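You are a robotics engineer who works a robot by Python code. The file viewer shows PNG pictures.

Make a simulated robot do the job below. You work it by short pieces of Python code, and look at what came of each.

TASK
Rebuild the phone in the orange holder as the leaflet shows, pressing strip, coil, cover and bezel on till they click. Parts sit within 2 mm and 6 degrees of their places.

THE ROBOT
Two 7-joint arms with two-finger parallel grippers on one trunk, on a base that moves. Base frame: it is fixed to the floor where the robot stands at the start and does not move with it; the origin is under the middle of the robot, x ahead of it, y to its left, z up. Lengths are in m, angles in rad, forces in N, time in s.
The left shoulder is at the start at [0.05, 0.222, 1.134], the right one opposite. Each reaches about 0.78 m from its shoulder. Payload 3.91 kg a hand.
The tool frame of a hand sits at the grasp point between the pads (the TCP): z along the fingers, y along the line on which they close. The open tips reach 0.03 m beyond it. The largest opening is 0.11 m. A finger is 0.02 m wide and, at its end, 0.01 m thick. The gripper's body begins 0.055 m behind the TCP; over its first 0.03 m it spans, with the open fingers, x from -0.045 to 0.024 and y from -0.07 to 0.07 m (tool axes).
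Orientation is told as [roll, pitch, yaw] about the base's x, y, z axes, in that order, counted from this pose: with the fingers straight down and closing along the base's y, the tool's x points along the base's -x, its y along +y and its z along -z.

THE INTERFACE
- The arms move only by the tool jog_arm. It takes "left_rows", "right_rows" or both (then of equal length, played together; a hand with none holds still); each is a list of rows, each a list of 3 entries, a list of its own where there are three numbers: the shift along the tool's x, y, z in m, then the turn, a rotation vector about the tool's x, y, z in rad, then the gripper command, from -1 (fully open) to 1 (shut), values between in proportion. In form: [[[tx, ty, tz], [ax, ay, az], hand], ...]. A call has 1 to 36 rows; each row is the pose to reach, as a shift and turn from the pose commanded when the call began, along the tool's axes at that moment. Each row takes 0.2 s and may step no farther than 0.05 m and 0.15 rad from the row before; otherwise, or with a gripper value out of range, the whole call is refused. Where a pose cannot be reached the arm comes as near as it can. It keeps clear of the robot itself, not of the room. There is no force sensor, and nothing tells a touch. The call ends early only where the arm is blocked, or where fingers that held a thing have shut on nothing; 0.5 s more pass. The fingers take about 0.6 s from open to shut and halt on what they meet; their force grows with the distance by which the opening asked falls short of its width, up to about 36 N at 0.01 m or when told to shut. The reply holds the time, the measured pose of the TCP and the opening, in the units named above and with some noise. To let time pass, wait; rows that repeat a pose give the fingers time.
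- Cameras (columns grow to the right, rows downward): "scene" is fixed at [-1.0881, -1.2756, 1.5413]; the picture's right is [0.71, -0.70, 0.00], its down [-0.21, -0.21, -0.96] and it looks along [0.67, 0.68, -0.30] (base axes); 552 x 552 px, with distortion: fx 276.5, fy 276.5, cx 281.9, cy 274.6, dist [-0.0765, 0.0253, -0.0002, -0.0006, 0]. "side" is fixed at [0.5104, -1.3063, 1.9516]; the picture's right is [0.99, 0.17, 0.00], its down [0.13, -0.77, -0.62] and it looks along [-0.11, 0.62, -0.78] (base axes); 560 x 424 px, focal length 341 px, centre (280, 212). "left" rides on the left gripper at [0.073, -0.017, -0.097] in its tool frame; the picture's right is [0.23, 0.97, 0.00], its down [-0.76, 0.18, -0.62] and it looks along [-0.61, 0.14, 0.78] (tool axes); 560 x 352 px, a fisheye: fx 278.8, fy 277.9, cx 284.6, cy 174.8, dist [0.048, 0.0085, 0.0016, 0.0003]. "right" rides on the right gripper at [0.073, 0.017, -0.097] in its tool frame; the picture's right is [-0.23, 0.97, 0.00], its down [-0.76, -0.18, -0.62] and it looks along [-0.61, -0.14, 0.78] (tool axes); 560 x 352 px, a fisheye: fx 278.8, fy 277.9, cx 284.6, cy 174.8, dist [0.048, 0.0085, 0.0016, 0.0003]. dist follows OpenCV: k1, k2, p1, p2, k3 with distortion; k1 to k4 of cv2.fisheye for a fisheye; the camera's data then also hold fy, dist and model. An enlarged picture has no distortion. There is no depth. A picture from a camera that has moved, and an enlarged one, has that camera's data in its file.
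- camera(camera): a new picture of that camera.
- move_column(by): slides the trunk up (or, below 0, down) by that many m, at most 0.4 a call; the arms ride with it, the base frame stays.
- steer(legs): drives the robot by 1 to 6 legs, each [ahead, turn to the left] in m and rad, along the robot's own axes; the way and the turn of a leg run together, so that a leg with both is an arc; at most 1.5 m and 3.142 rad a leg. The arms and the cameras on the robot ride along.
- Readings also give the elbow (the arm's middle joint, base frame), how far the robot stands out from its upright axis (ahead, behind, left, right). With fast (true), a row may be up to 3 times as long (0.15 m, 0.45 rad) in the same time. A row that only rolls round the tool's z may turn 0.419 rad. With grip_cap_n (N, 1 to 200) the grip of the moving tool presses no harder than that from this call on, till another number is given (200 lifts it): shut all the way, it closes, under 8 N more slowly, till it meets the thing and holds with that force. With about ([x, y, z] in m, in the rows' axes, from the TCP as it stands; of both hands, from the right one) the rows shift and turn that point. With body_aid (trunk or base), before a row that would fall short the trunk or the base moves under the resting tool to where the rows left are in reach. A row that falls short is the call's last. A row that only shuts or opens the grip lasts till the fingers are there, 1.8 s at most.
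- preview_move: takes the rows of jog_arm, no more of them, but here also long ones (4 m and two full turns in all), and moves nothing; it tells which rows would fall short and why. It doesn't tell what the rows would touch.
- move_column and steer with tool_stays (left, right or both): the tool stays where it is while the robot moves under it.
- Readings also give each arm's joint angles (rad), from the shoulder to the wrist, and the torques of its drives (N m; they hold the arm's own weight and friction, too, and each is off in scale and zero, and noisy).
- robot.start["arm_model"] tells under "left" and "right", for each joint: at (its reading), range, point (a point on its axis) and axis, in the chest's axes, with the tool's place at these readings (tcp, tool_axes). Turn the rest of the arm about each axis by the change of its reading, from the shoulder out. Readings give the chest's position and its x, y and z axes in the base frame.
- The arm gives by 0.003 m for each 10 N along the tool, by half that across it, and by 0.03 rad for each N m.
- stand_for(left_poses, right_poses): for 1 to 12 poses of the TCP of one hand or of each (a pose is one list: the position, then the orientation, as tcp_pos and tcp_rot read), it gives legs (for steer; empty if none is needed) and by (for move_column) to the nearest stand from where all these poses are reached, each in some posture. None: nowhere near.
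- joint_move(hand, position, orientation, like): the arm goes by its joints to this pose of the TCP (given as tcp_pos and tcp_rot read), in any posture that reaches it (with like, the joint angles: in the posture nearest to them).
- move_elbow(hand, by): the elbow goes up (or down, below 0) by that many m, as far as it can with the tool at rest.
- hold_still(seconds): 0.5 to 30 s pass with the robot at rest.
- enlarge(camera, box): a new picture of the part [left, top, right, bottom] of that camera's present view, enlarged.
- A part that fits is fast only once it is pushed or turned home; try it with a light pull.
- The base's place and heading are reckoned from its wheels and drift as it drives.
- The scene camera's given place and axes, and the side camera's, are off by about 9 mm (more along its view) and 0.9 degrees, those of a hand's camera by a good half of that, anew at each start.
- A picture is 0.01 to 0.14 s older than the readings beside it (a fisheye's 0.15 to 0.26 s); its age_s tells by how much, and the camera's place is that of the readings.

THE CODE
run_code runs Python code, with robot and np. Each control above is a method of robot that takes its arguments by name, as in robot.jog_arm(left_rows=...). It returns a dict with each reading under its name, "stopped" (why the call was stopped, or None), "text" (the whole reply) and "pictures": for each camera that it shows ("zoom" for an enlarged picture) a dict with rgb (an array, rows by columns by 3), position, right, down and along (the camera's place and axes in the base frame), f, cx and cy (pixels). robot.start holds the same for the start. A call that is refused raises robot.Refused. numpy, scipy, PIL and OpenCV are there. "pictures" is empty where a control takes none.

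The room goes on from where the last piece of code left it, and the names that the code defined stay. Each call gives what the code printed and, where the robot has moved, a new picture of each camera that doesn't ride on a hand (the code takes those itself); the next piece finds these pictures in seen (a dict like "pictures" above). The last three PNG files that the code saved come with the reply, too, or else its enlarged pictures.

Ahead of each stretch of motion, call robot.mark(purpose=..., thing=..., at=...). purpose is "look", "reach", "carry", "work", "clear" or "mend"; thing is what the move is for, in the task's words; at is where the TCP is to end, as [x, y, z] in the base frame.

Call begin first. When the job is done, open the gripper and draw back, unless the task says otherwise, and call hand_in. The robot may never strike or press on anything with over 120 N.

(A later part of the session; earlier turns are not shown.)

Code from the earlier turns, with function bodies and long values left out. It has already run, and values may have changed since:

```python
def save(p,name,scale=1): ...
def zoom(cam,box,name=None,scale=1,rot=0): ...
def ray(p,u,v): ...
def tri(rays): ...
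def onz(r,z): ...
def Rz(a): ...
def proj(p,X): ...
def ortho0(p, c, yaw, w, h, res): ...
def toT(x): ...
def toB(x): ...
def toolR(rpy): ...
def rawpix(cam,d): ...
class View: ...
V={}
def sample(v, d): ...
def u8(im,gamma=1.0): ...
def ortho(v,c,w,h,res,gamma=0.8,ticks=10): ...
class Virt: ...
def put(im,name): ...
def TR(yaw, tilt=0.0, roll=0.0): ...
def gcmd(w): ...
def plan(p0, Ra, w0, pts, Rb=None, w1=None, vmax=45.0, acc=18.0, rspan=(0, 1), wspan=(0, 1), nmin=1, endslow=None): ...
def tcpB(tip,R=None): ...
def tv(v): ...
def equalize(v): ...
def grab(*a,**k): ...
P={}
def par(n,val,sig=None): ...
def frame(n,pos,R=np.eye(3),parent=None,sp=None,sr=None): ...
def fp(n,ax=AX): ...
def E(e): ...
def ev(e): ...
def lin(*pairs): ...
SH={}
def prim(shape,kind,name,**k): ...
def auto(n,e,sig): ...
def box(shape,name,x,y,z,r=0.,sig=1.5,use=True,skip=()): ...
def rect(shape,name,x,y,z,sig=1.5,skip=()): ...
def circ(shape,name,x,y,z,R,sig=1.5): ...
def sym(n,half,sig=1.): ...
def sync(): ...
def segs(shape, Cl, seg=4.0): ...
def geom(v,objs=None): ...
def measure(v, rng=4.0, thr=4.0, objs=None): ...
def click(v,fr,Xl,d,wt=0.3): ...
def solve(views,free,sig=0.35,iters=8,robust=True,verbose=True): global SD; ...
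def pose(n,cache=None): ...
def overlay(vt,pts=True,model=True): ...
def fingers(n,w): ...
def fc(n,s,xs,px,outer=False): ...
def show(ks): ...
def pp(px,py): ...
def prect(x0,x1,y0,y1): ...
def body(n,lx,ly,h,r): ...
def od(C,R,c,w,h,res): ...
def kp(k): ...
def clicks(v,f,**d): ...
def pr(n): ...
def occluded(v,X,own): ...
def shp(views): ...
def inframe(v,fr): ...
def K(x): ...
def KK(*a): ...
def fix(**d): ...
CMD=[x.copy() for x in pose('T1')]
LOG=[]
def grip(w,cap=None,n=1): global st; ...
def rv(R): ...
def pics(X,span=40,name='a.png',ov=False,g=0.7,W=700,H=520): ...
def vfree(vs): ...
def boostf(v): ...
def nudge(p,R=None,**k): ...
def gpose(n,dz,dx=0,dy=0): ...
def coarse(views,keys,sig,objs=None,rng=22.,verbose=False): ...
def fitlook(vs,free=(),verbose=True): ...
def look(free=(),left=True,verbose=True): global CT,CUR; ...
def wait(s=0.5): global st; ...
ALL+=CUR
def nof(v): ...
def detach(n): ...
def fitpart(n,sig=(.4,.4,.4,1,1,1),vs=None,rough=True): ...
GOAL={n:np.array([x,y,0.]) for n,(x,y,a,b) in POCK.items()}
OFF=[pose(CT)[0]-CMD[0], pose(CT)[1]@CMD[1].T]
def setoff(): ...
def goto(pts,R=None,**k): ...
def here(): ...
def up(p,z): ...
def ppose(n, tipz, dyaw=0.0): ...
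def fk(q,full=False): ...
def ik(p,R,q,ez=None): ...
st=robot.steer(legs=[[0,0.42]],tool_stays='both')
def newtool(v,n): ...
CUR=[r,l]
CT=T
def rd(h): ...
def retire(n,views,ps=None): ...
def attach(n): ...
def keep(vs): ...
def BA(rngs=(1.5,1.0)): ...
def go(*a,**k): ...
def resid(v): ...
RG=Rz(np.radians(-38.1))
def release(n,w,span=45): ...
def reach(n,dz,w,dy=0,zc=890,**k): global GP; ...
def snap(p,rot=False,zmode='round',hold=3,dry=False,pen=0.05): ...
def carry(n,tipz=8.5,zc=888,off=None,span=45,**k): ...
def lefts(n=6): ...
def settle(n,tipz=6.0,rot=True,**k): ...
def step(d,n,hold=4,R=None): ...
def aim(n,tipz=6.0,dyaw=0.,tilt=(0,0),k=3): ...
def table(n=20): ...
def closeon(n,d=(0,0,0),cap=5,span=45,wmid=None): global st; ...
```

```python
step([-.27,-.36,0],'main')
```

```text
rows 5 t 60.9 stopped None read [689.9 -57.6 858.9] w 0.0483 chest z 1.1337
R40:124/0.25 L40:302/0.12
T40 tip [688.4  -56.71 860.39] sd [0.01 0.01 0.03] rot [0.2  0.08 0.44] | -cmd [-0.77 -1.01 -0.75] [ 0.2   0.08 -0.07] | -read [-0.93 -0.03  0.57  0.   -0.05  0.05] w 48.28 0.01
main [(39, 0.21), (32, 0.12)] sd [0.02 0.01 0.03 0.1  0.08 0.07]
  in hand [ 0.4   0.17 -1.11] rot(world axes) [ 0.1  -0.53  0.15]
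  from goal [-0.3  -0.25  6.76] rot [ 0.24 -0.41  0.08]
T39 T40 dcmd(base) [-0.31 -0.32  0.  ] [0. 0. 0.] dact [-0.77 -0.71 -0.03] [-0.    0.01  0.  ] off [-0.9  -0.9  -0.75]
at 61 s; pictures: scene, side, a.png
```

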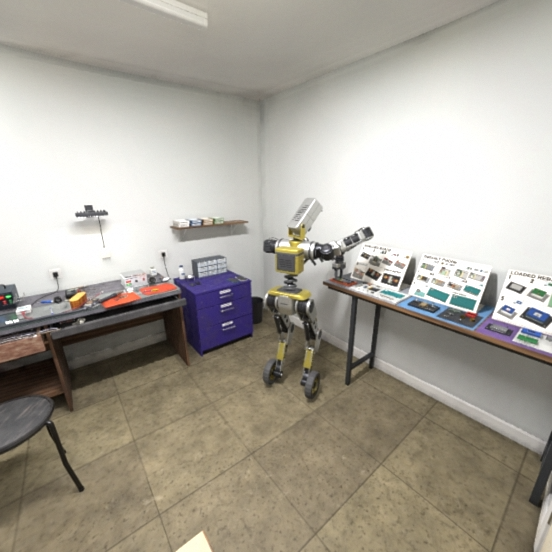

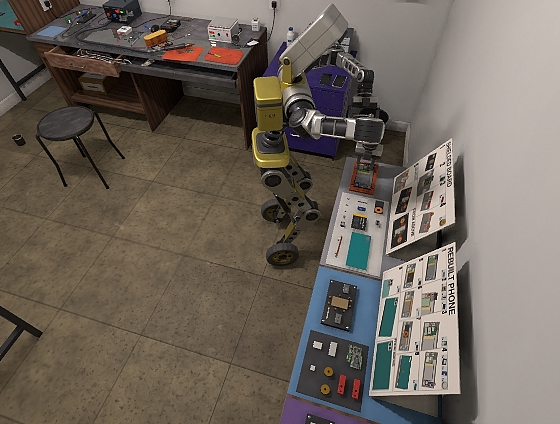

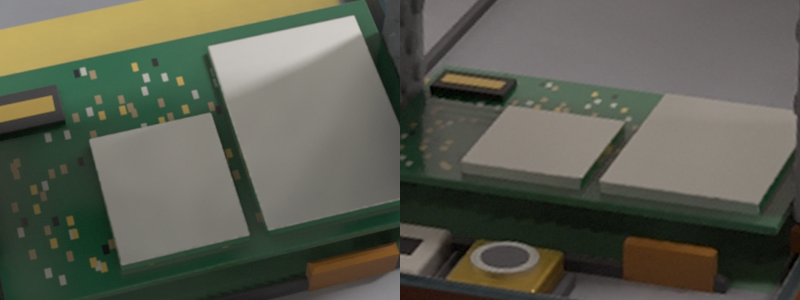

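```python
release('main',55,span=75); table(1)
```

```text
grip t 61.7 None 0.0554
R41:123/0.22 L41:337/0.11
T41 tip [688.45 -56.67 860.49] sd [0.01 0.01 0.02] rot [ 0.17 -0.01  0.46] | -cmd [-0.72 -0.96 -0.65] [ 0.17 -0.01 -0.04] | -read [-0.87  0.02  0.68 -0.02 -0.13  0.07] w 55.39 0.0
main [(36, 0.16), (25, 0.07)] sd [0.01 0.03 0.04 0.17 0.11 0.08]
  from goal [ 0.36 -0.31 -0.35] rot [-0.26 -0.2  -0.06]
T40 T41 dcmd(base) [0. 0. 0.] [0. 0. 0.] dact [0.06 0.04 0.1 ] [-0.04 -0.08  0.02] off [-0.83 -0.86 -0.65]
at 62 s; pictures: scene, side, a.png
```

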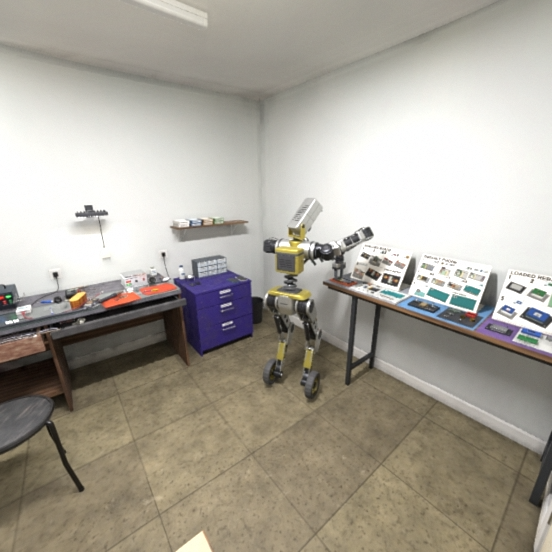

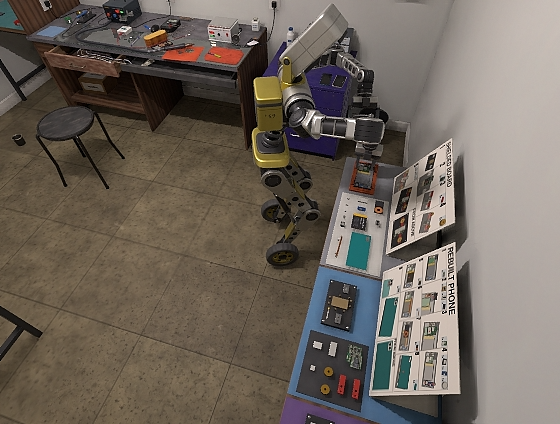

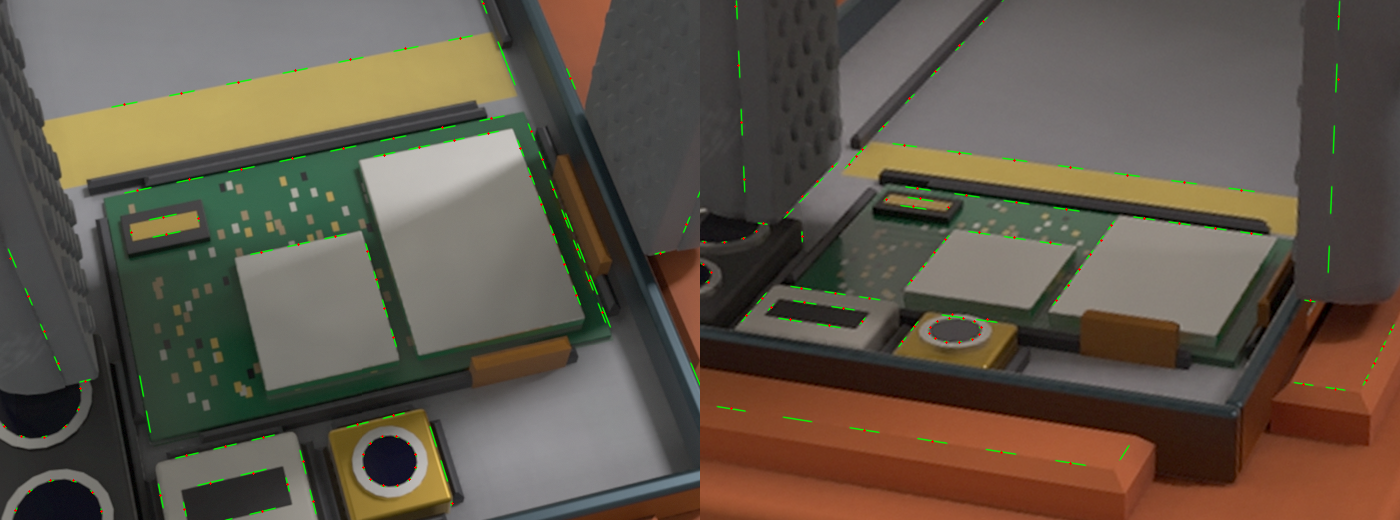

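```python
OFF[0]=np.array([-1.5,0.3,-0.6])
reach('spk',2.5,27); pics(pose('spk')[0]+[0,0,3],50,W=500,H=350)
```

```text
rows 16 t 65.2 stopped None read [ 654.6 -395.7  855.7] w 0.0284 chest z 1.1335
R42:99/0.12 L42:461/0.10
T42 tip [ 653.28 -394.93  856.61] sd [0.01 0.02 0.03] rot [0.07 0.01 0.47] | -cmd [-0.54 -0.4   0.59] [ 0.07  0.01 -0.1 ] | -read [-1.39  0.49  0.46  0.01  0.06 -0.02] w 28.36 0.01
spk [(26, 0.14), (26, 0.06)] sd [0.02 0.04 0.07 0.12 0.14 0.14]
  world [ 652.33 -394.24  852.88] [ 0.08 -0.05  0.36]
part moved [ 0.01 -0.01 -0.05] | tip - wanted [ 0.96 -0.7   1.19] [ 0.07  0.01 -0.1 ] [-0.904, 0.803, 1.127, 2.086, -1.934, 1.843, -1.367]
at 65 s; pictures: scene, side, a.png
```

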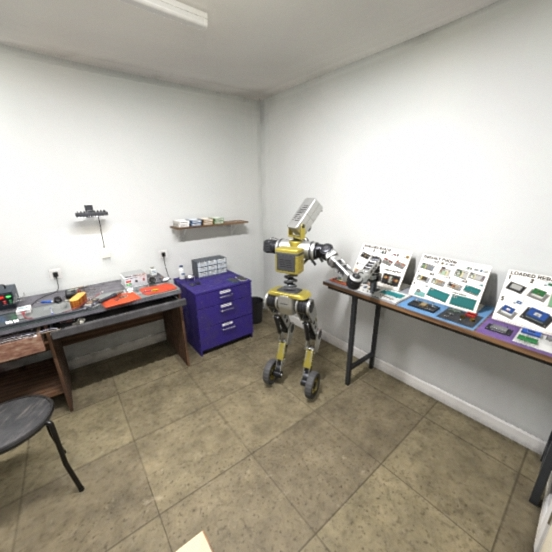

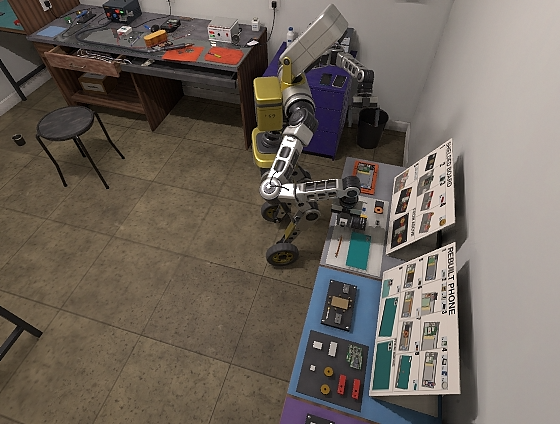

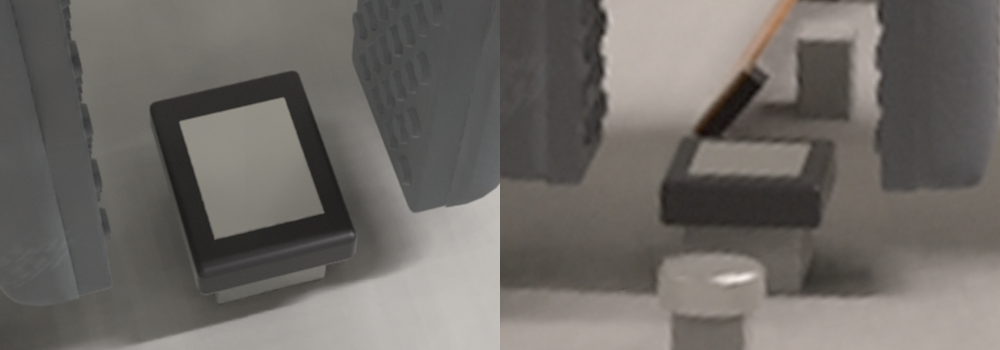

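```python
keep(CUR); SR,SL=ALL[-2:]
VS1=Virt(SR,[662,-470,849],60,700,700,.7); VS2=Virt(SL,[660,-480,850],40,700,700,.7)
put(np.hstack([VS1.im,VS2.im]),'b.png')
closeon('spk',[-.7,.4,-1.2],span=50)
```

```text
close t 66.9 None 0.0154
R43:73/0.12 L43:438/0.10
T43 tip [ 653.23 -394.93  855.67] sd [0.01 0.02 0.04] rot [ 0.06 -0.02  0.47] | -cmd [ 0.11 -0.8   0.85] [ 0.06 -0.02 -0.1 ] | -read [-0.3   0.24  0.18  0.02 -0.    0.05] w 15.24 -0.01
spk [(12, 0.05), (18, 0.09)] sd [0.05 0.06 0.08 0.79 0.25 0.33]
  in hand [0.72 0.15 2.8 ] rot(world axes) [ 0.24  0.59 -0.3 ]
  world [ 653.38 -394.2   852.87] [0.29 0.58 0.17]
T42 T43 dcmd(base) [-0.64  0.49 -1.2 ] [0. 0. 0.] dact [-0.05  0.01 -0.95] [-0.02 -0.03 -0.  ] off [ 0.01 -0.81  0.85]
at 67 s; pictures: scene, side, b.png, a.png
```

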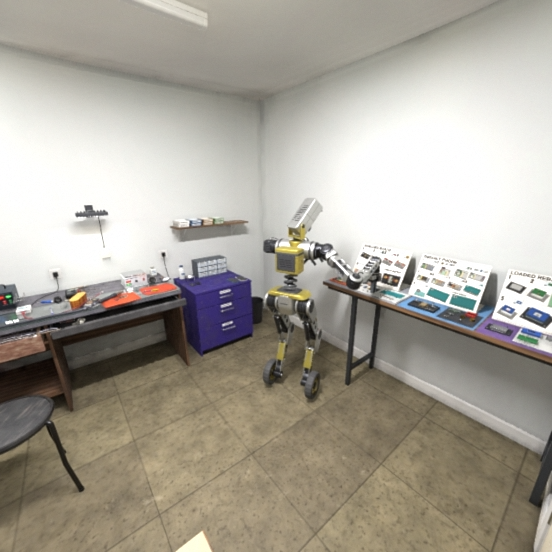

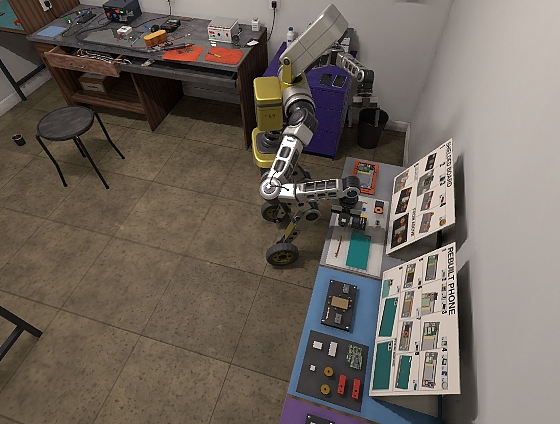

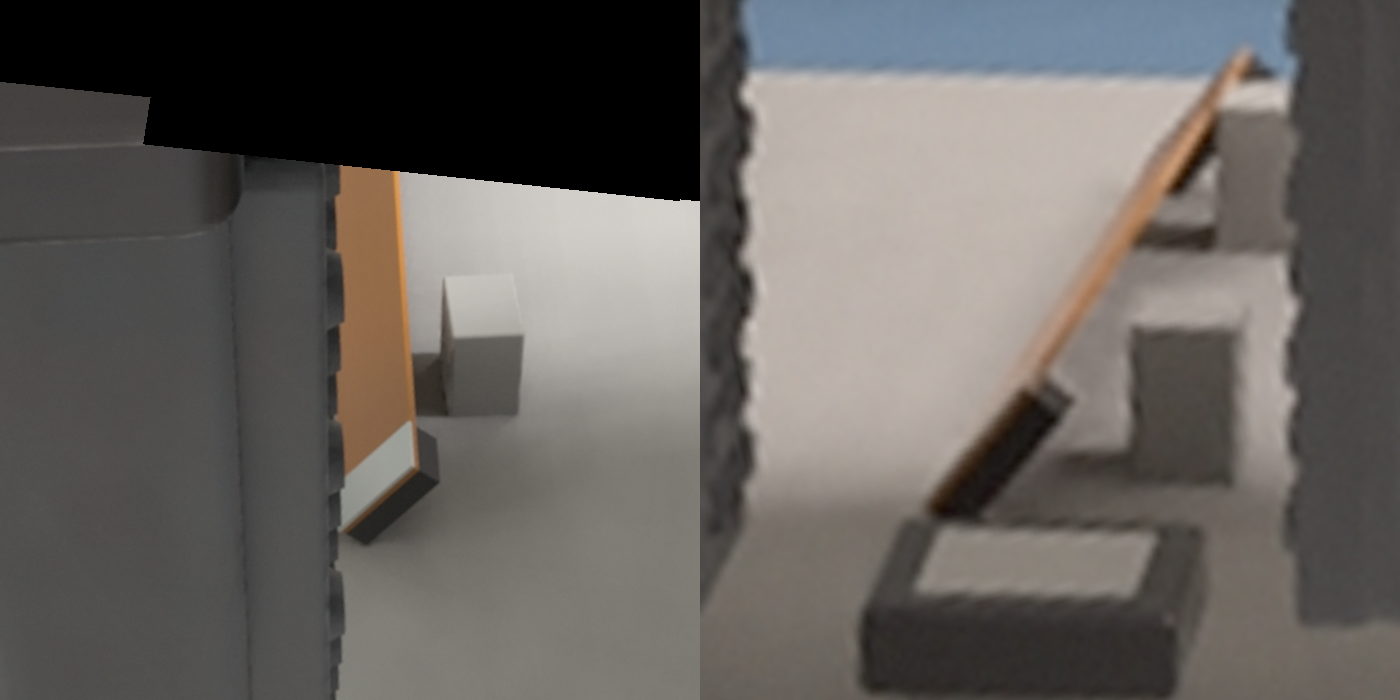

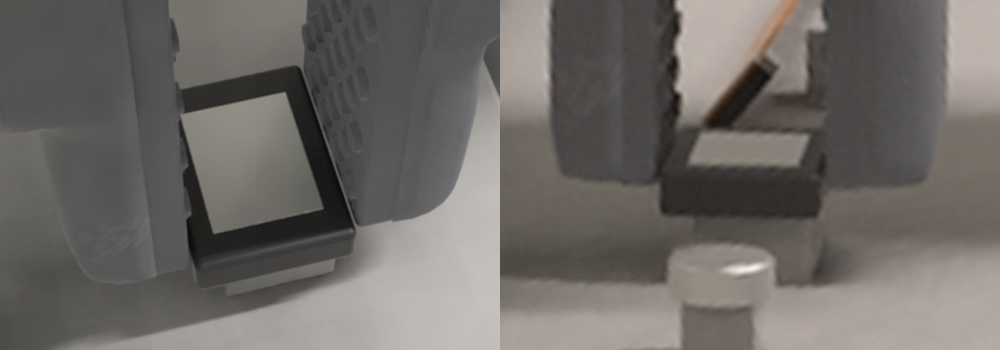

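```python
def perr(n):
    tp,Rp=pose('phone'); return pose(n)[0]-(tp+Rp@GOAL[n])
def tipz():
    tp,Rp=pose('phone'); return (Rp.T@(pose(CT)[0]-tp))[2]
def fine(n,zr=(5.45,6.6),tol=0.48,tries=3,k0=1,bias=(0,0)):
    k=k0
    for it in range(tries+1):
        e=perr(n)-np.array([*bias,0]); z=tipz(); print('== err',e.round(2),'tipz',round(z,2))
        if np.abs(e[:2]).max()<=tol and zr[0]-.15<=z<=zr[1]: return True
        if it==tries: return False
        e[2]=z-(zr[0]+.6)
        g=RG.T@-e; best=None
        for i in(np.floor(g[0]),np.ceil(g[0])):
            for j in(np.floor(g[1]),np.ceil(g[1])):
                c=np.abs((e+RG@np.array([i,j,0]))[:2]).max()
                if best is None or c<best[0]: best=(c,i,j)
        nn=np.array([best[1],best[2],np.round(g[2])])
        if best[0]>tol: nn[:2]=g[:2]
        o=np.mean([x[3]-x[1] for x in LOG[-k:]],0)
        want=pose(CT)[0]+RG@(nn-0.15*np.sign(nn))
        print('steps',nn,'expect',round(best[0],2))
        step(want-o-CMD[0],n); k+=1
carry('spk',7.8,off=[0.2,-1,0],span=50); table(1)
ok=fine('spk',tries=2); print(ok)
```

```text
rows 14 t 69.8 stopped None read [ 673.5 -162.8  863.1] w 0.0155 chest z 1.1335
chest moved [0. 0. 0.] [-0.7, 1.655, 0.459, 2.37, -1.7, 1.356, -0.304]
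R44:124/0.35 L44:371/0.10
T44 tip [ 672.16 -162.95  863.06] sd [0.01 0.03 0.04] rot [-0.08  0.04  0.43] | -cmd [-0.8  -0.54  0.64] [-0.08  0.04 -0.07] | -read [-0.95 -0.39 -0.04 -0.1   0.09  0.01] w 15.59 0.0
spk [(13, 0.21), (15, 0.16)] sd [0.05 0.05 0.06 0.66 0.23 0.32]
  in hand [0.8  0.22 2.58] rot(world axes) [-0.23 -0.24  0.18]
  from goal [-0.93  0.55  5.86] rot [-0.36 -0.15  0.11]
T43 T44 dcmd(base) [ 49.   227.34   7.6 ] [ 0.    0.   -0.07] dact [ 48.13 227.72   7.4 ] [-0.13  0.08 -0.03] off [-0.86 -0.43  0.64]
== err [-0.94  0.53  5.86] tipz 8.44
steps [ 1.  0. -2.] expect 0.15
rows 5 t 70.9 stopped None read [ 674.1 -163.7  861.4] w 0.0155 chest z 1.1335
R45:125/0.33 L45:363/0.11
T45 tip [ 673.07 -163.44  861.6 ] sd [0.01 0.02 0.03] rot [-0.07  0.02  0.44] | -cmd [-0.56 -0.5   1.02] [-0.07  0.01 -0.06] | -read [-1.52 -0.56 -0.18 -0.1   0.11  0.01] w 15.6 0.0
spk [(13, 0.3), (15, 0.22)] sd [0.05 0.05 0.07 0.69 0.25 0.33]
  in hand [0.78 0.22 2.63] rot(world axes) [-0.53 -0.65  0.09]
  from goal [-0.01  0.04  4.34] rot [-0.65 -0.59  0.03]
T44 T45 dcmd(base) [ 0.6  -0.6  -1.85] [0. 0. 0.] dact [ 0.84 -0.6  -1.47] [ 0.01 -0.03  0.01] off [-0.61 -0.42  1.02]
== err [-0.02  0.03  4.34] tipz 6.97
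steps [ 0. -0. -1.] expect 0.03
rows 5 t 72.0 stopped None read [ 673.2 -163.4  859.7] w 0.0155 chest z 1.1335
R46:119/0.28 L46:357/0.10
T46 tip [ 672.95 -163.27  860.11] sd [0.01 0.03 0.04] rot [-0.05  0.03  0.45] | -cmd [-0.8  -0.35  0.2 ] [-0.05  0.03 -0.06] | -read [-0.64  0.07  0.1  -0.06  0.07 -0.02] w 15.59 0.01
spk [(13, 0.35), (15, 0.13)] sd [0.05 0.05 0.06 0.66 0.26 0.31]
  in hand [0.86 0.17 2.59] rot(world axes) [-0.44 -0.09  0.67]
  from goal [-0.18  0.29  2.9 ] rot [-0.55 -0.01  0.62]
T45 T46 dcmd(base) [ 0.12  0.   -0.66] [0. 0. 0.] dact [-0.1   0.18 -1.48] [0.02 0.02 0.  ] off [-0.83 -0.25  0.2 ]
== err [-0.19  0.28  2.9 ] tipz 5.49
True
at 72 s; pictures: scene, side, a.png
```

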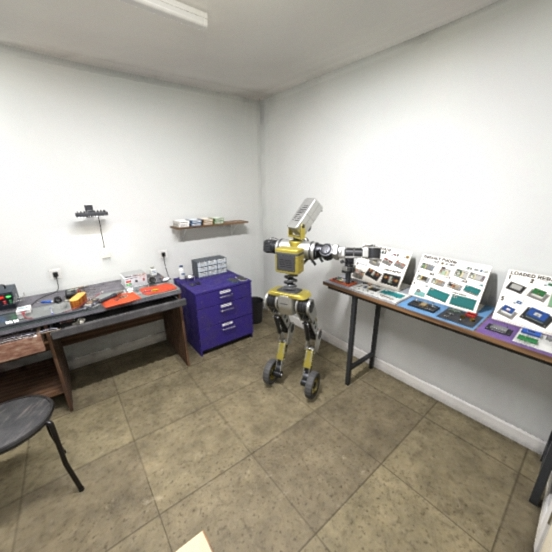

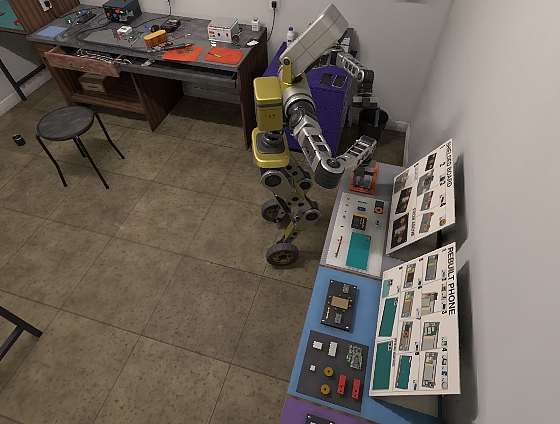

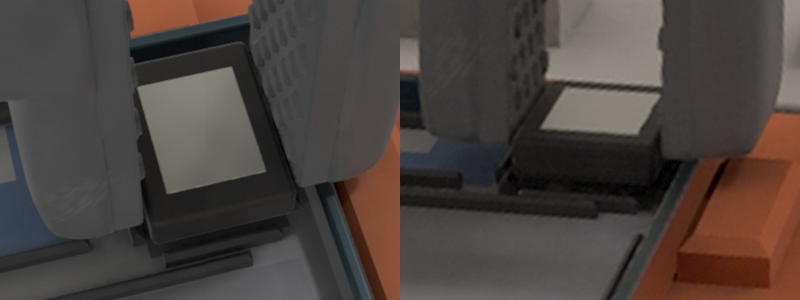

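```python
release('spk',22,span=50); table(1)
```

```text
grip t 73.4 None 0.0235
R47:113/0.28 L47:360/0.10
T47 tip [ 672.96 -163.23  860.18] sd [0.01 0.03 0.04] rot [-0.04  0.07  0.43] | -cmd [-0.79 -0.31  0.26] [-0.04  0.07 -0.07] | -read [-0.63  0.1   0.16 -0.06  0.1  -0.03] w 23.44 -0.02
spk [(19, 0.27), (18, 0.06)] sd [0.03 0.05 0.06 0.24 0.44 0.2 ]
  from goal [ 0.01  0.24 -0.08] rot [-0.43  0.06 -0.06]
T46 T47 dcmd(base) [0. 0. 0.] [0. 0. 0.] dact [0.01 0.03 0.06] [ 0.01  0.03 -0.01] off [-0.82 -0.21  0.26]
at 73 s; pictures: scene, side, a.png
```

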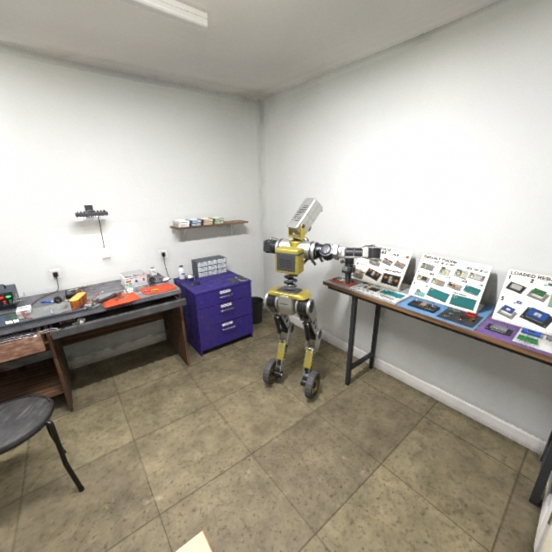

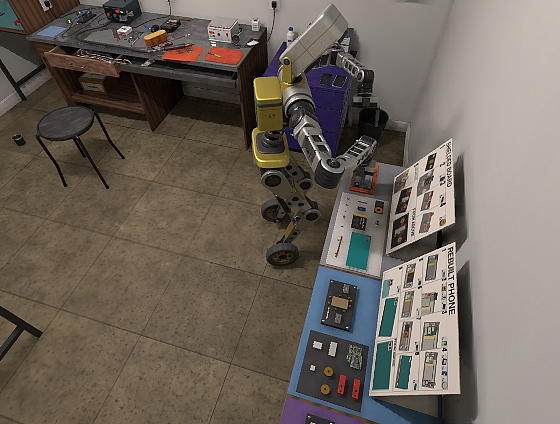

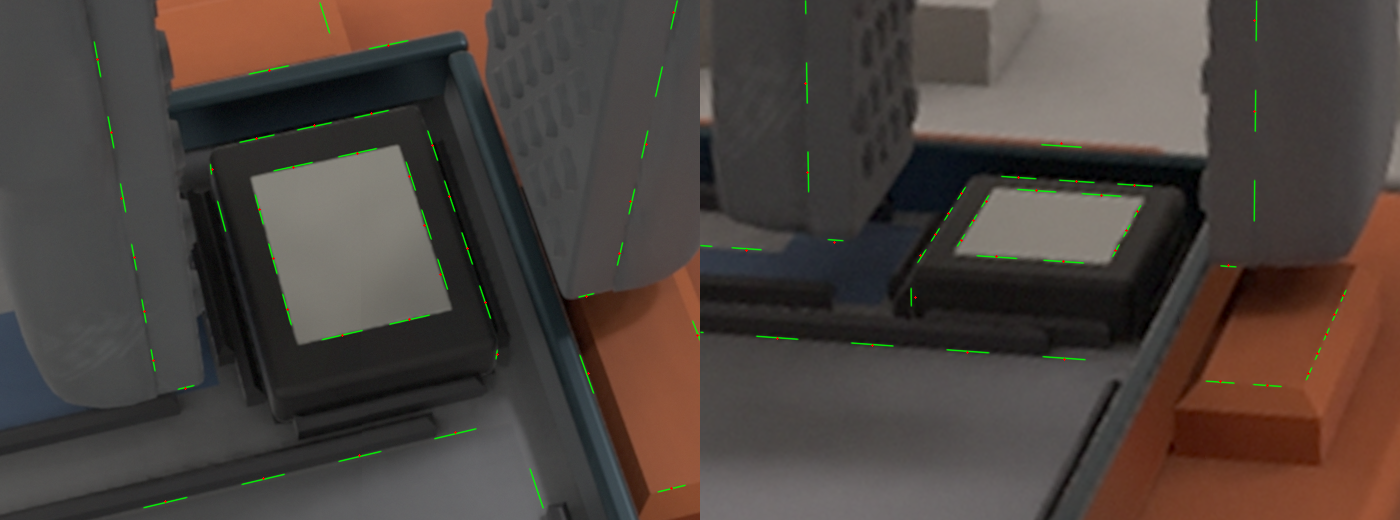

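```python
OFF[0]=np.array([-0.6,-0.2,0.6])
reach('blue',-0.5,45); pics(pose('blue')[0],65,W=500,H=350)
```

```text
rows 11 t 75.7 stopped None read [ 715.8 -292.9  851.6] w 0.0447 chest z 1.1333
R48:180/0.22 L48:441/0.10
T48 tip [ 714.2  -291.97  852.13] sd [0.01 0.01 0.02] rot [0.07 0.25 0.52] | -cmd [ 0.19 -0.58  0.19] [0.07 0.25 0.07] | -read [-1.36  0.25  0.54 -0.08  0.    0.05] w 44.75 0.02
blue [(26, 0.22), (29, 0.1)] sd [0.02 0.03 0.05 0.12 0.12 0.11]
  world [ 713.43 -291.64  853.01] [ 0.   -0.05  0.51]
part moved [ 0.02 -0.04 -0.03] | tip - wanted [ 0.79 -0.38 -0.41] [0.07 0.25 0.07] [-0.709, 1.136, 0.733, 2.103, -1.862, 1.716, -0.944]
at 76 s; pictures: scene, side, a.png
```

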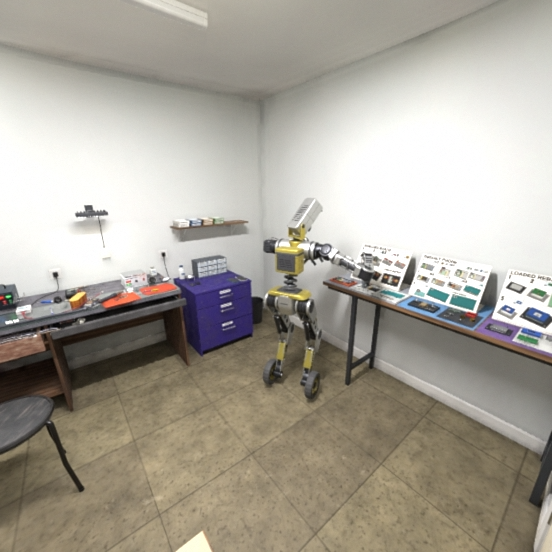

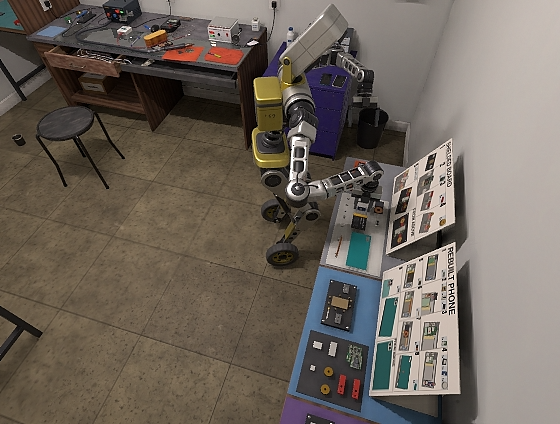

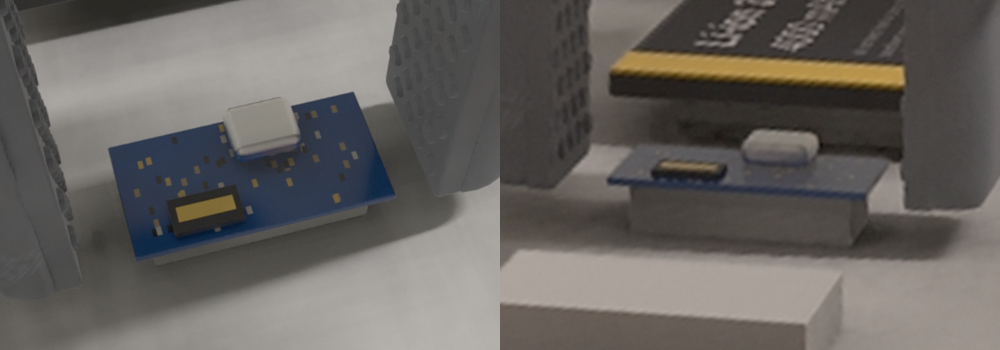

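```python
closeon('blue',span=65)
def level(n,lim=3): return np.abs(rv(pose(n)[1])[:2]).max()<lim
if 0.0325<st['right_grip_width']<0.0345 and level('blue'):
    carry('blue',6.4,off=[0,-.4,0.1],span=65,zc=882); table(1)
    print(fine('blue',zr=(4.9,6.1),tries=2))
```

```text
close t 77.3 None 0.0335
R49:148/0.18 L49:403/0.10
T49 tip [ 714.3  -291.89  852.39] sd [0.01 0.02 0.03] rot [0.05 0.2  0.49] | -cmd [ 0.29 -0.5   0.45] [0.05 0.21 0.04] | -read [-1.27  0.33  0.75 -0.1  -0.03  0.01] w 33.54 0.03
blue [(18, 0.09), (20, 0.13)] sd [0.04 0.03 0.06 0.31 0.2  0.19]
  in hand [ 0.21  0.1  -0.65] rot(world axes) [ 0.25 -0.28  0.08]
  world [ 714.4  -291.68  853.04] [ 0.3  -0.07  0.57]
T48 T49 dcmd(base) [0. 0. 0.] [0. 0. 0.] dact [0.12 0.07 0.25] [-0.03 -0.04 -0.03] off [ 0.23 -0.53  0.45]
rows 12 t 79.8 stopped None read [ 703.3 -162.9  859.4] w 0.0335 chest z 1.1306
chest moved [ 0.4 -0.1 -2.7] [-0.726, 1.752, 0.457, 2.255, -1.635, 1.272, -0.368]
R50:105/0.26 L50:300/0.10
T50 tip [ 701.66 -163.17  860.36] sd [0.01 0.02 0.02] rot [-0.05  0.16  0.5 ] | -cmd [ 0.44  1.09 -0.58] [-0.05  0.16 -0.01] | -read [-1.5   0.02  0.37 -0.16 -0.12  0.01] w 33.54 0.03
blue [(19, 0.08), (20, 0.08)] sd [0.04 0.03 0.05 0.28 0.2  0.17]
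  in hand [ 0.37  0.16 -0.96] rot(world axes) [-0.47 -0.43  0.23]
  from goal [0.52 1.65 6.68] rot [-0.57 -0.22  0.22]
T49 T50 dcmd(base) [  3.4  127.73   9.01] [0.   0.   0.06] dact [  3.75 129.29   7.98] [-0.1  -0.04  0.01] off [ 0.58  1.03 -0.58]
== err [0.5  1.65 6.68] tipz 5.72
steps [ 0.6233 -1.6094 -0.    ] expect 0.54
rows 5 t 80.9 stopped None read [ 703.2 -165.1  862.6] w 0.0335 chest z 1.1306
R51:105/0.30 L51:309/0.11
T51 tip [ 702.02 -164.51  860.52] sd [0.01 0.02 0.02] rot [-0.02  0.14  0.5 ] | -cmd [ 1.32  1.19 -0.42] [-0.02  0.14 -0.  ] | -read [-0.55  0.54 -1.08 -0.15 -0.07  0.04] w 33.54 0.03
blue [(19, 0.12), (20, 0.11)] sd [0.03 0.02 0.05 0.27 0.2  0.17]
  in hand [ 0.33  0.14 -0.87] rot(world axes) [-0.28 -0.24  0.13]
  from goal [0.84 0.27 6.75] rot [-0.36 -0.06  0.12]
T50 T51 dcmd(base) [-0.71 -1.36  0.  ] [0. 0. 0.] dact [ 0.18 -1.37  0.16] [ 0.02 -0.02  0.  ] off [ 1.46  1.02 -0.42]
== err [0.83 0.27 6.75] tipz 5.88
steps [-0.4898 -0.7285 -0.    ] expect 0.52
rows 5 t 82.0 stopped None read [ 703.2 -165.1  862.6] w 0.0335 chest z 1.1306
R52:105/0.29 L52:308/0.11
T52 tip [ 701.99 -164.52  860.51] sd [0.01 0.02 0.02] rot [-0.04  0.14  0.51] | -cmd [ 1.48  1.38 -0.51] [-0.04  0.14  0.01] | -read [-0.59  0.54 -1.1  -0.15 -0.07  0.02] w 33.53 0.03
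blue [(19, 0.11), (20, 0.12)] sd [0.03 0.02 0.05 0.27 0.2  0.17]
  in hand [ 0.33  0.14 -0.87] rot(world axes) [-0.29 -0.23  0.11]
  from goal [0.81 0.26 6.74] rot [-0.38 -0.05  0.12]
T51 T52 dcmd(base) [-0.21 -0.17  0.08] [0. 0. 0.] dact [-0.03 -0.01 -0.01] [-0.01  0.    0.01] off [ 1.64  1.18 -0.51]
== err [0.8  0.26 6.74] tipz 5.87
False
at 82 s; pictures: scene, side, a.png
```

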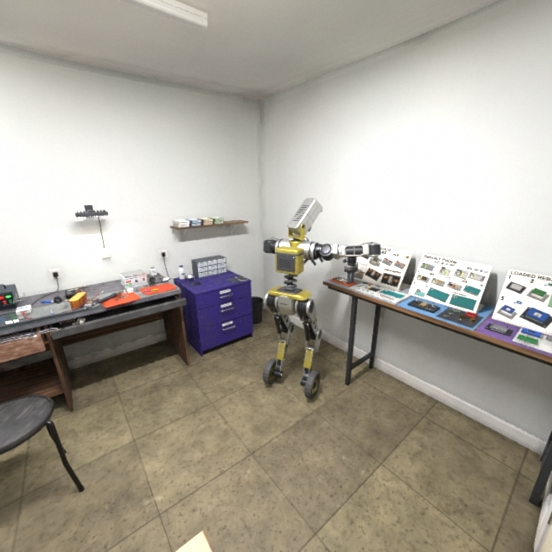

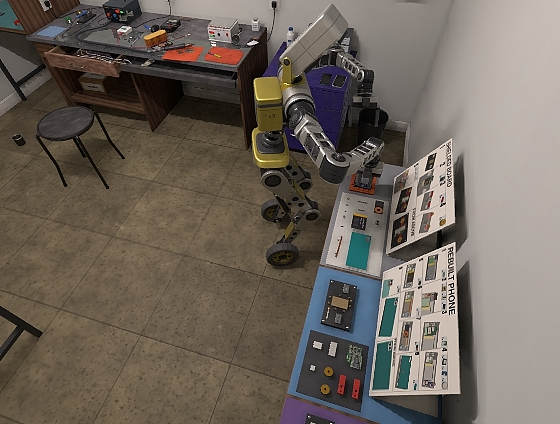

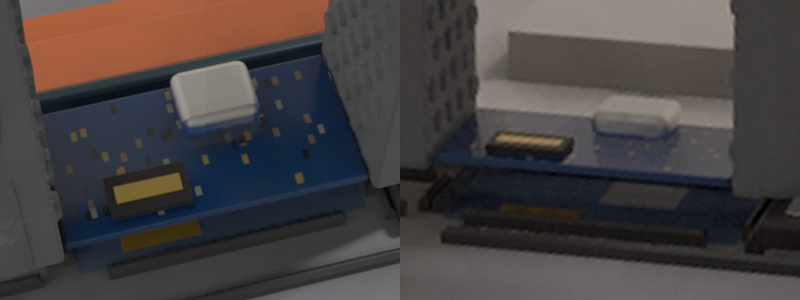

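```python
step([-.3,-.33,-.25],'blue'); e=perr('blue'); print(e,tipz())
if np.abs(e[:2]).max()<0.58 and tipz()<6.3: release('blue',39,span=60)
```

```text
rows 5 t 83.1 stopped None read [ 702.7 -165.5  859.6] w 0.0335 chest z 1.1306
R53:106/0.33 L53:316/0.11
T53 tip [ 701.38 -165.27  860.52] sd [0.01 0.02 0.02] rot [-0.02  0.14  0.5 ] | -cmd [ 1.17  0.96 -0.25] [-0.02  0.14 -0.  ] | -read [-1.23 -0.19 -0.04 -0.14 -0.05  0.  ] w 33.54 0.03
blue [(19, 0.12), (20, 0.12)] sd [0.03 0.02 0.05 0.27 0.2  0.17]
  in hand [ 0.31  0.14 -0.85] rot(world axes) [-0.32 -0.3   0.15]
  from goal [ 0.2  -0.51  6.72] rot [-0.4  -0.12  0.15]
T52 T53 dcmd(base) [-0.34 -0.29 -0.25] [0. 0. 0.] dact [-0.7  -0.67  0.01] [ 0.01 -0.   -0.01] off [ 1.28  0.8  -0.25]
[ 0.1969 -0.5101  6.7229] 5.878421371954168
grip t 83.9 None 0.0394
R54:102/0.31 L54:296/0.11
T54 tip [ 700.58 -164.64  860.53] sd [0.01 0.02 0.02] rot [-0.01  0.15  0.49] | -cmd [ 0.37  1.59 -0.24] [-0.01  0.15 -0.02] | -read [-0.79  0.02  0.41 -0.19 -0.04 -0.06] w 39.36 -0.01
blue [(15, 0.12), (13, 0.1)] sd [0.02 0.05 0.07 0.29 0.26 0.19]
  from goal [ 0.26  0.27 -0.03] rot [ 0.13 -0.13 -0.07]
at 84 s; pictures: scene, side, a.png
```

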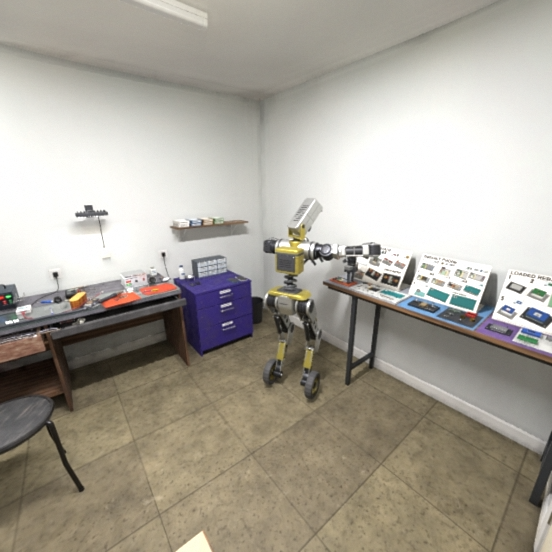

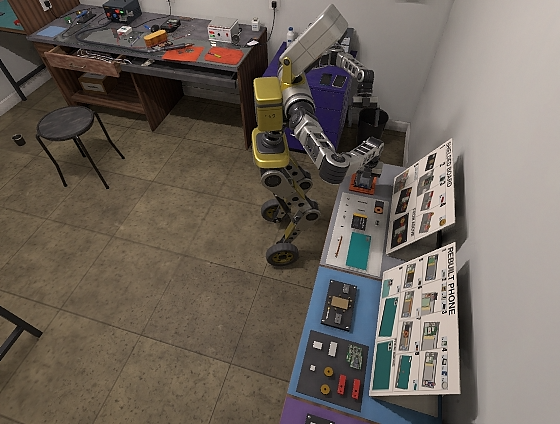

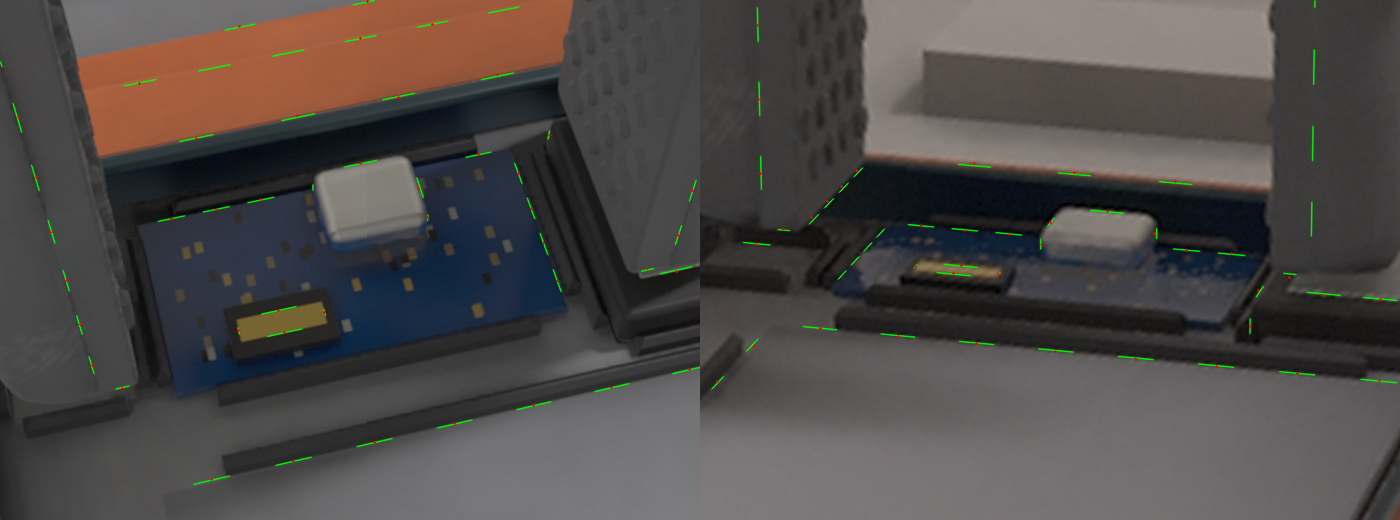

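```python
_segs=segs
def segs(shape,Cl,seg=4.):
    out=_segs(shape,Cl,seg)
    for q in SH[shape]:
        if q['kind']=='cyl':
            r=q['r']
            for t in (np.arange(20)+.5)*np.pi/10:
                c,s=np.cos(t),np.sin(t); f=Cl[0]*c+Cl[1]*s-ev(q['R'])>0
                Rr=lin((1,q['R']),(-r,1)); z=K(r) if f else lin((1,q['h']),(-r,1))
                out.append((q,'bot' if f else 'top',[lin((c,Rr)),lin((s,Rr)),z],np.array([-s,c,0]),np.array([c,s,-1. if f else 1.]),0.4,r))
    return out
SH['motor']=[]; par('motor.R',5,.1);par('motor.h',3.2,.3); prim('motor','cyl','cyl',R='motor.R',h='motor.h',r=0.4,use=True)
t0,_=pose('motor'); frame('motor',t0,np.eye(3),sp=.5,sr=[.1,.1,.01])
vs=[V[n] for n in('R0','R1','L0','L1','R2','L2','R4')]
for i in range(3):
    for v in vs: measure(v,(2.5,1.5,1)[i],2.5,objs=[('motor','motor')])
    solve(vs,fp('motor')+['motor.R','motor.h'],verbose=False)
pr('motor');show(['motor.R','motor.h'])
OFF[0]=np.array([0.2,1.0,-0.1])
tp,Rp=pose('phone'); frame('motor',pose('motor')[0],Rz(np.radians(.5)),sp=.5,sr=[.1,.1,.01])
reach('motor',1.2,21); pics(pose('motor')[0]+[0,0,2],40,W=500,H=350,ov=True)
```

```text
motor [ 651.99 -354.17  852.65] [-0. -0. -0.]
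{'motor.R': (5.04, 0.02), 'motor.h': (3.77, 0.07)}
rows 12 t 86.4 stopped None read [ 653.4 -354.   852.6] w 0.0218 chest z 1.1307
R55:82/0.17 L55:418/0.10
T55 tip [ 651.84 -353.88  853.2 ] sd [0.01 0.03 0.04] rot [0.1  0.22 0.66] | -cmd [ 0.05  1.29 -0.75] [0.1  0.22 0.16] | -read [-1.69 -0.39 -0.03  0.02  0.06  0.01] w 21.84 0.02
motor [(19, 0.12), (20, 0.11)] sd [0.02 0.04 0.06 0.15 0.15 0.01]
  world [ 651.98 -354.16  852.65] [0.04 0.   0.5 ]
part moved [-0.01  0.01  0.  ] | tip - wanted [-0.15  0.29 -0.65] [0.1  0.22 0.16] [-0.888, 0.829, 1.047, 2.192, -1.925, 1.836, -1.215]
at 86 s; pictures: scene, side, a.png
```

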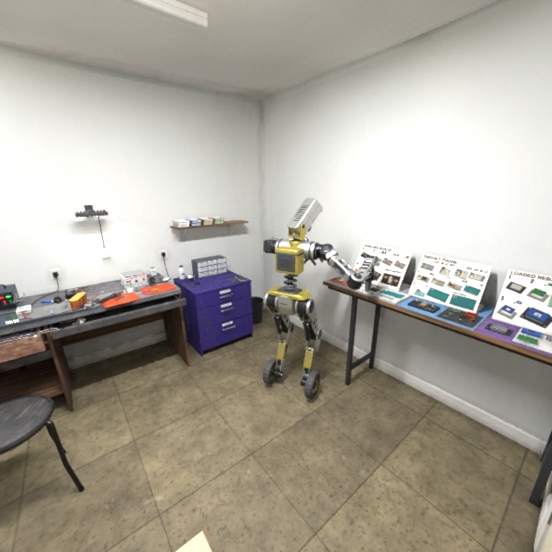

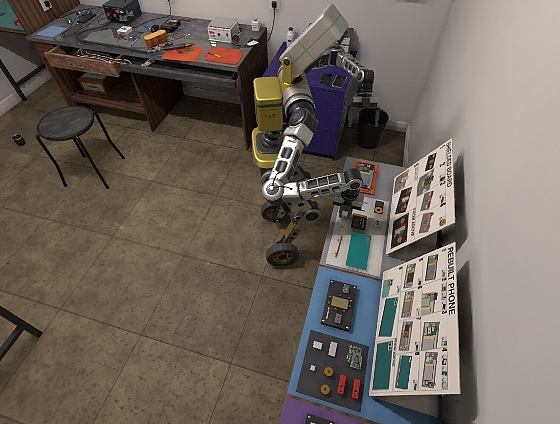

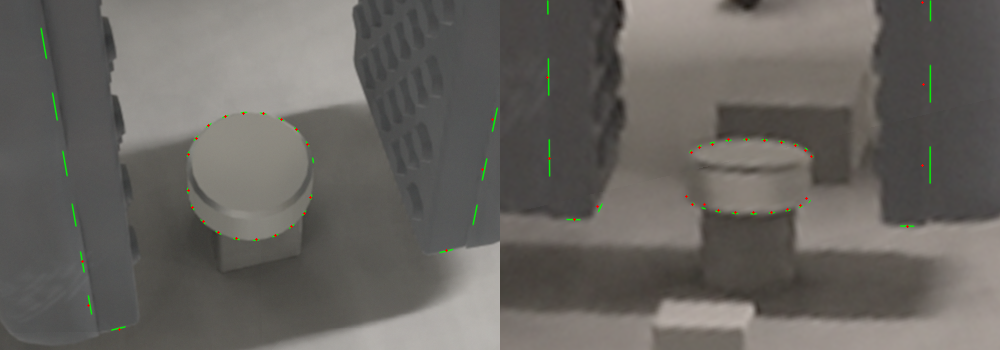

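```python
closeon('motor',[0,0,.7],span=40)
print(P['motor.z'])
if 0.008<st['right_grip_width']<0.0102 and level('motor',5) and P['motor.z']<2.6:
    carry('motor',7.0,off=[0.7,1.0,-0.3],span=45,zc=882); table(1)
    print(fine('motor',tries=2))
```

```text
close t 87.6 None 0.0093
R56:69/0.20 L56:406/0.10
T56 tip [ 652.06 -353.81  853.5 ] sd [0.02 0.04 0.05] rot [0.08 0.15 0.64] | -cmd [ 0.27  1.36 -1.15] [0.08 0.15 0.14] | -read [-1.59 -0.38  0.18  0.01 -0.   -0.01] w 9.26 -0.01
motor [(9, 0.06), (12, 0.07)] sd [0.06 0.05 0.08 1.19 0.73 0.01]
  in hand [-0.33  0.22  0.71] rot(world axes) [ 0.49  0.33 -0.14]
  world [ 652.28 -354.14  852.8 ] [0.56 0.48 0.5 ]
T55 T56 dcmd(base) [0.  0.  0.7] [0. 0. 0.] dact [0.22 0.04 0.31] [-0.03 -0.07 -0.02] off [ 0.44  1.31 -1.15]
0.7074360691775802
rows 13 t 90.3 stopped None read [ 727.1 -162.5  863.5] w 0.0093 chest z 1.1307
chest moved [0.1 0.  0. ] [-0.75, 1.826, 0.471, 2.161, -1.573, 1.225, -0.429]
R57:129/0.26 L57:320/0.11
T57 tip [ 726.07 -162.6   863.36] sd [0.02 0.01 0.02] rot [0.06 0.12 0.6 ] | -cmd [ 0.2  -0.21  1.39] [0.06 0.12 0.1 ] | -read [-0.63 -0.75 -0.25 -0.04 -0.08  0.02] w 9.27 -0.0
motor [(9, 0.03), (9, 0.03)] sd [0.06 0.04 0.08 1.24 0.73 0.01]
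  in hand [-0.29  0.21  0.7 ] rot(world axes) [ 0.38 -0.11 -0.14]
  from goal [-0.52 -1.15  7.99] rot [ 0.39  0.05 -0.05]
T56 T57 dcmd(base) [ 97.88 181.85   7.32] [0. 0. 0.] dact [ 97.62 180.31   9.85] [-0.02 -0.03 -0.04] off [ 0.17 -0.23  1.39]
== err [-0.51 -1.16  7.99] tipz 8.69
steps [-0.  1. -3.] expect 0.38
rows 5 t 91.4 stopped None read [ 726.9 -161.9  859.7] w 0.0093 chest z 1.1307
R58:129/0.27 L58:310/0.11
T58 tip [ 725.72 -161.2   860.22] sd [0.01 0.01 0.02] rot [0.02 0.11 0.62] | -cmd [-0.67  0.52  1.1 ] [0.02 0.11 0.11] | -read [-1.43  0.48 -0.02  0.04 -0.07  0.  ] w 9.27 -0.01
motor [(9, 0.15), (9, 0.09)] sd [0.06 0.04 0.08 1.24 0.69 0.01]
  in hand [-0.21  0.31  0.72] rot(world axes) [ 1.59 -1.37 -0.15]
  from goal [-0.76  0.32  4.82] rot [ 1.55 -1.21 -0.03]
T57 T58 dcmd(base) [ 0.6   0.6  -2.85] [0. 0. 0.] dact [-0.17  1.43 -3.14] [-0.05 -0.01  0.02] off [-0.6  0.6  1.1]
== err [-0.76  0.31  4.82] tipz 5.55
steps [1. 0. 1.] expect 0.3
rows 5 t 92.5 stopped None read [ 726.9 -161.9  859.7] w 0.0093 chest z 1.1307
R59:130/0.25 L59:312/0.11
T59 tip [ 725.71 -161.2   860.2 ] sd [0.01 0.01 0.02] rot [0.02 0.09 0.61] | -cmd [-0.91  0.68  0.38] [0.02 0.09 0.11] | -read [-1.39  0.48 -0.03  0.04 -0.08  0.  ] w 9.28 -0.01
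motor [(9, 0.13), (9, 0.13)] sd [0.06 0.04 0.08 1.25 0.69 0.01]
  in hand [-0.2   0.31  0.7 ] rot(world axes) [ 1.57 -1.42 -0.15]
  from goal [-0.76  0.34  4.83] rot [ 1.53 -1.28 -0.04]
T58 T59 dcmd(base) [ 0.21 -0.19  0.7 ] [0. 0. 0.] dact [-0.01  0.   -0.01] [-0.   -0.01 -0.  ] off [-0.82  0.79  0.38]
== err [-0.77  0.32  4.83] tipz 5.54
False
at 93 s; pictures: scene, side, a.png
```

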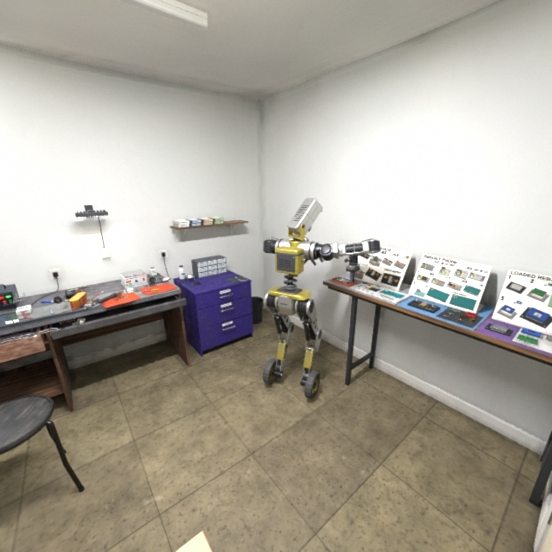

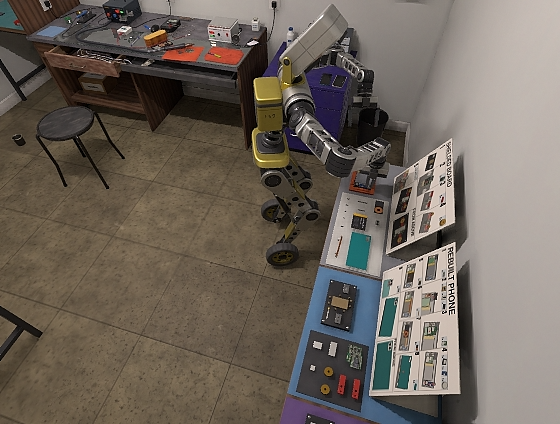

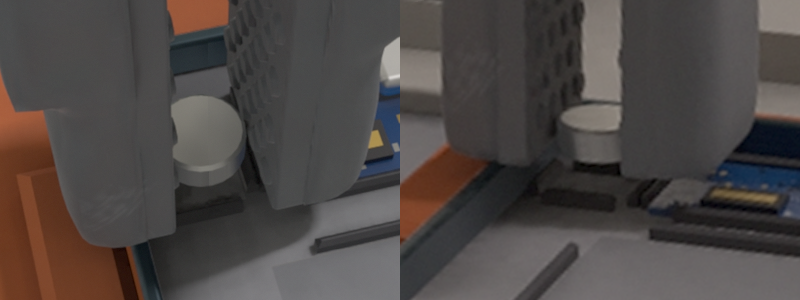

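```python
step([.55,-.43,-.3],'motor'); e=perr('motor'); print(e,tipz())
if np.abs(e[:2]).max()<0.5 and tipz()<6.7: release('motor',15,span=45); table(1)
```

```text
rows 5 t 93.6 stopped None read [ 727.1 -161.9  859.7] w 0.0092 chest z 1.1307
R60:131/0.26 L60:311/0.11
T60 tip [ 725.8  -161.23  860.23] sd [0.01 0.01 0.02] rot [0.11 0.17 0.65] | -cmd [-1.38  1.08  0.7 ] [0.11 0.17 0.15] | -read [-1.45  0.46 -0.01  0.03 -0.05  0.02] w 9.21 -0.01
motor [(9, 0.14), (9, 0.18)] sd [0.06 0.04 0.08 1.25 0.69 0.01]
  in hand [-0.21  0.31  0.73] rot(world axes) [ 1.51 -1.31 -0.15]
  from goal [-0.68  0.29  4.83] rot [ 1.56 -1.09  0.  ]
T59 T60 dcmd(base) [ 0.49 -0.5  -0.3 ] [0. 0. 0.] dact [ 0.08 -0.04  0.02] [0.1  0.07 0.04] off [-1.23  1.25  0.7 ]
[-0.6838  0.2832  4.8266] 5.558756352097959
at 94 s; pictures: scene, side, a.png
```

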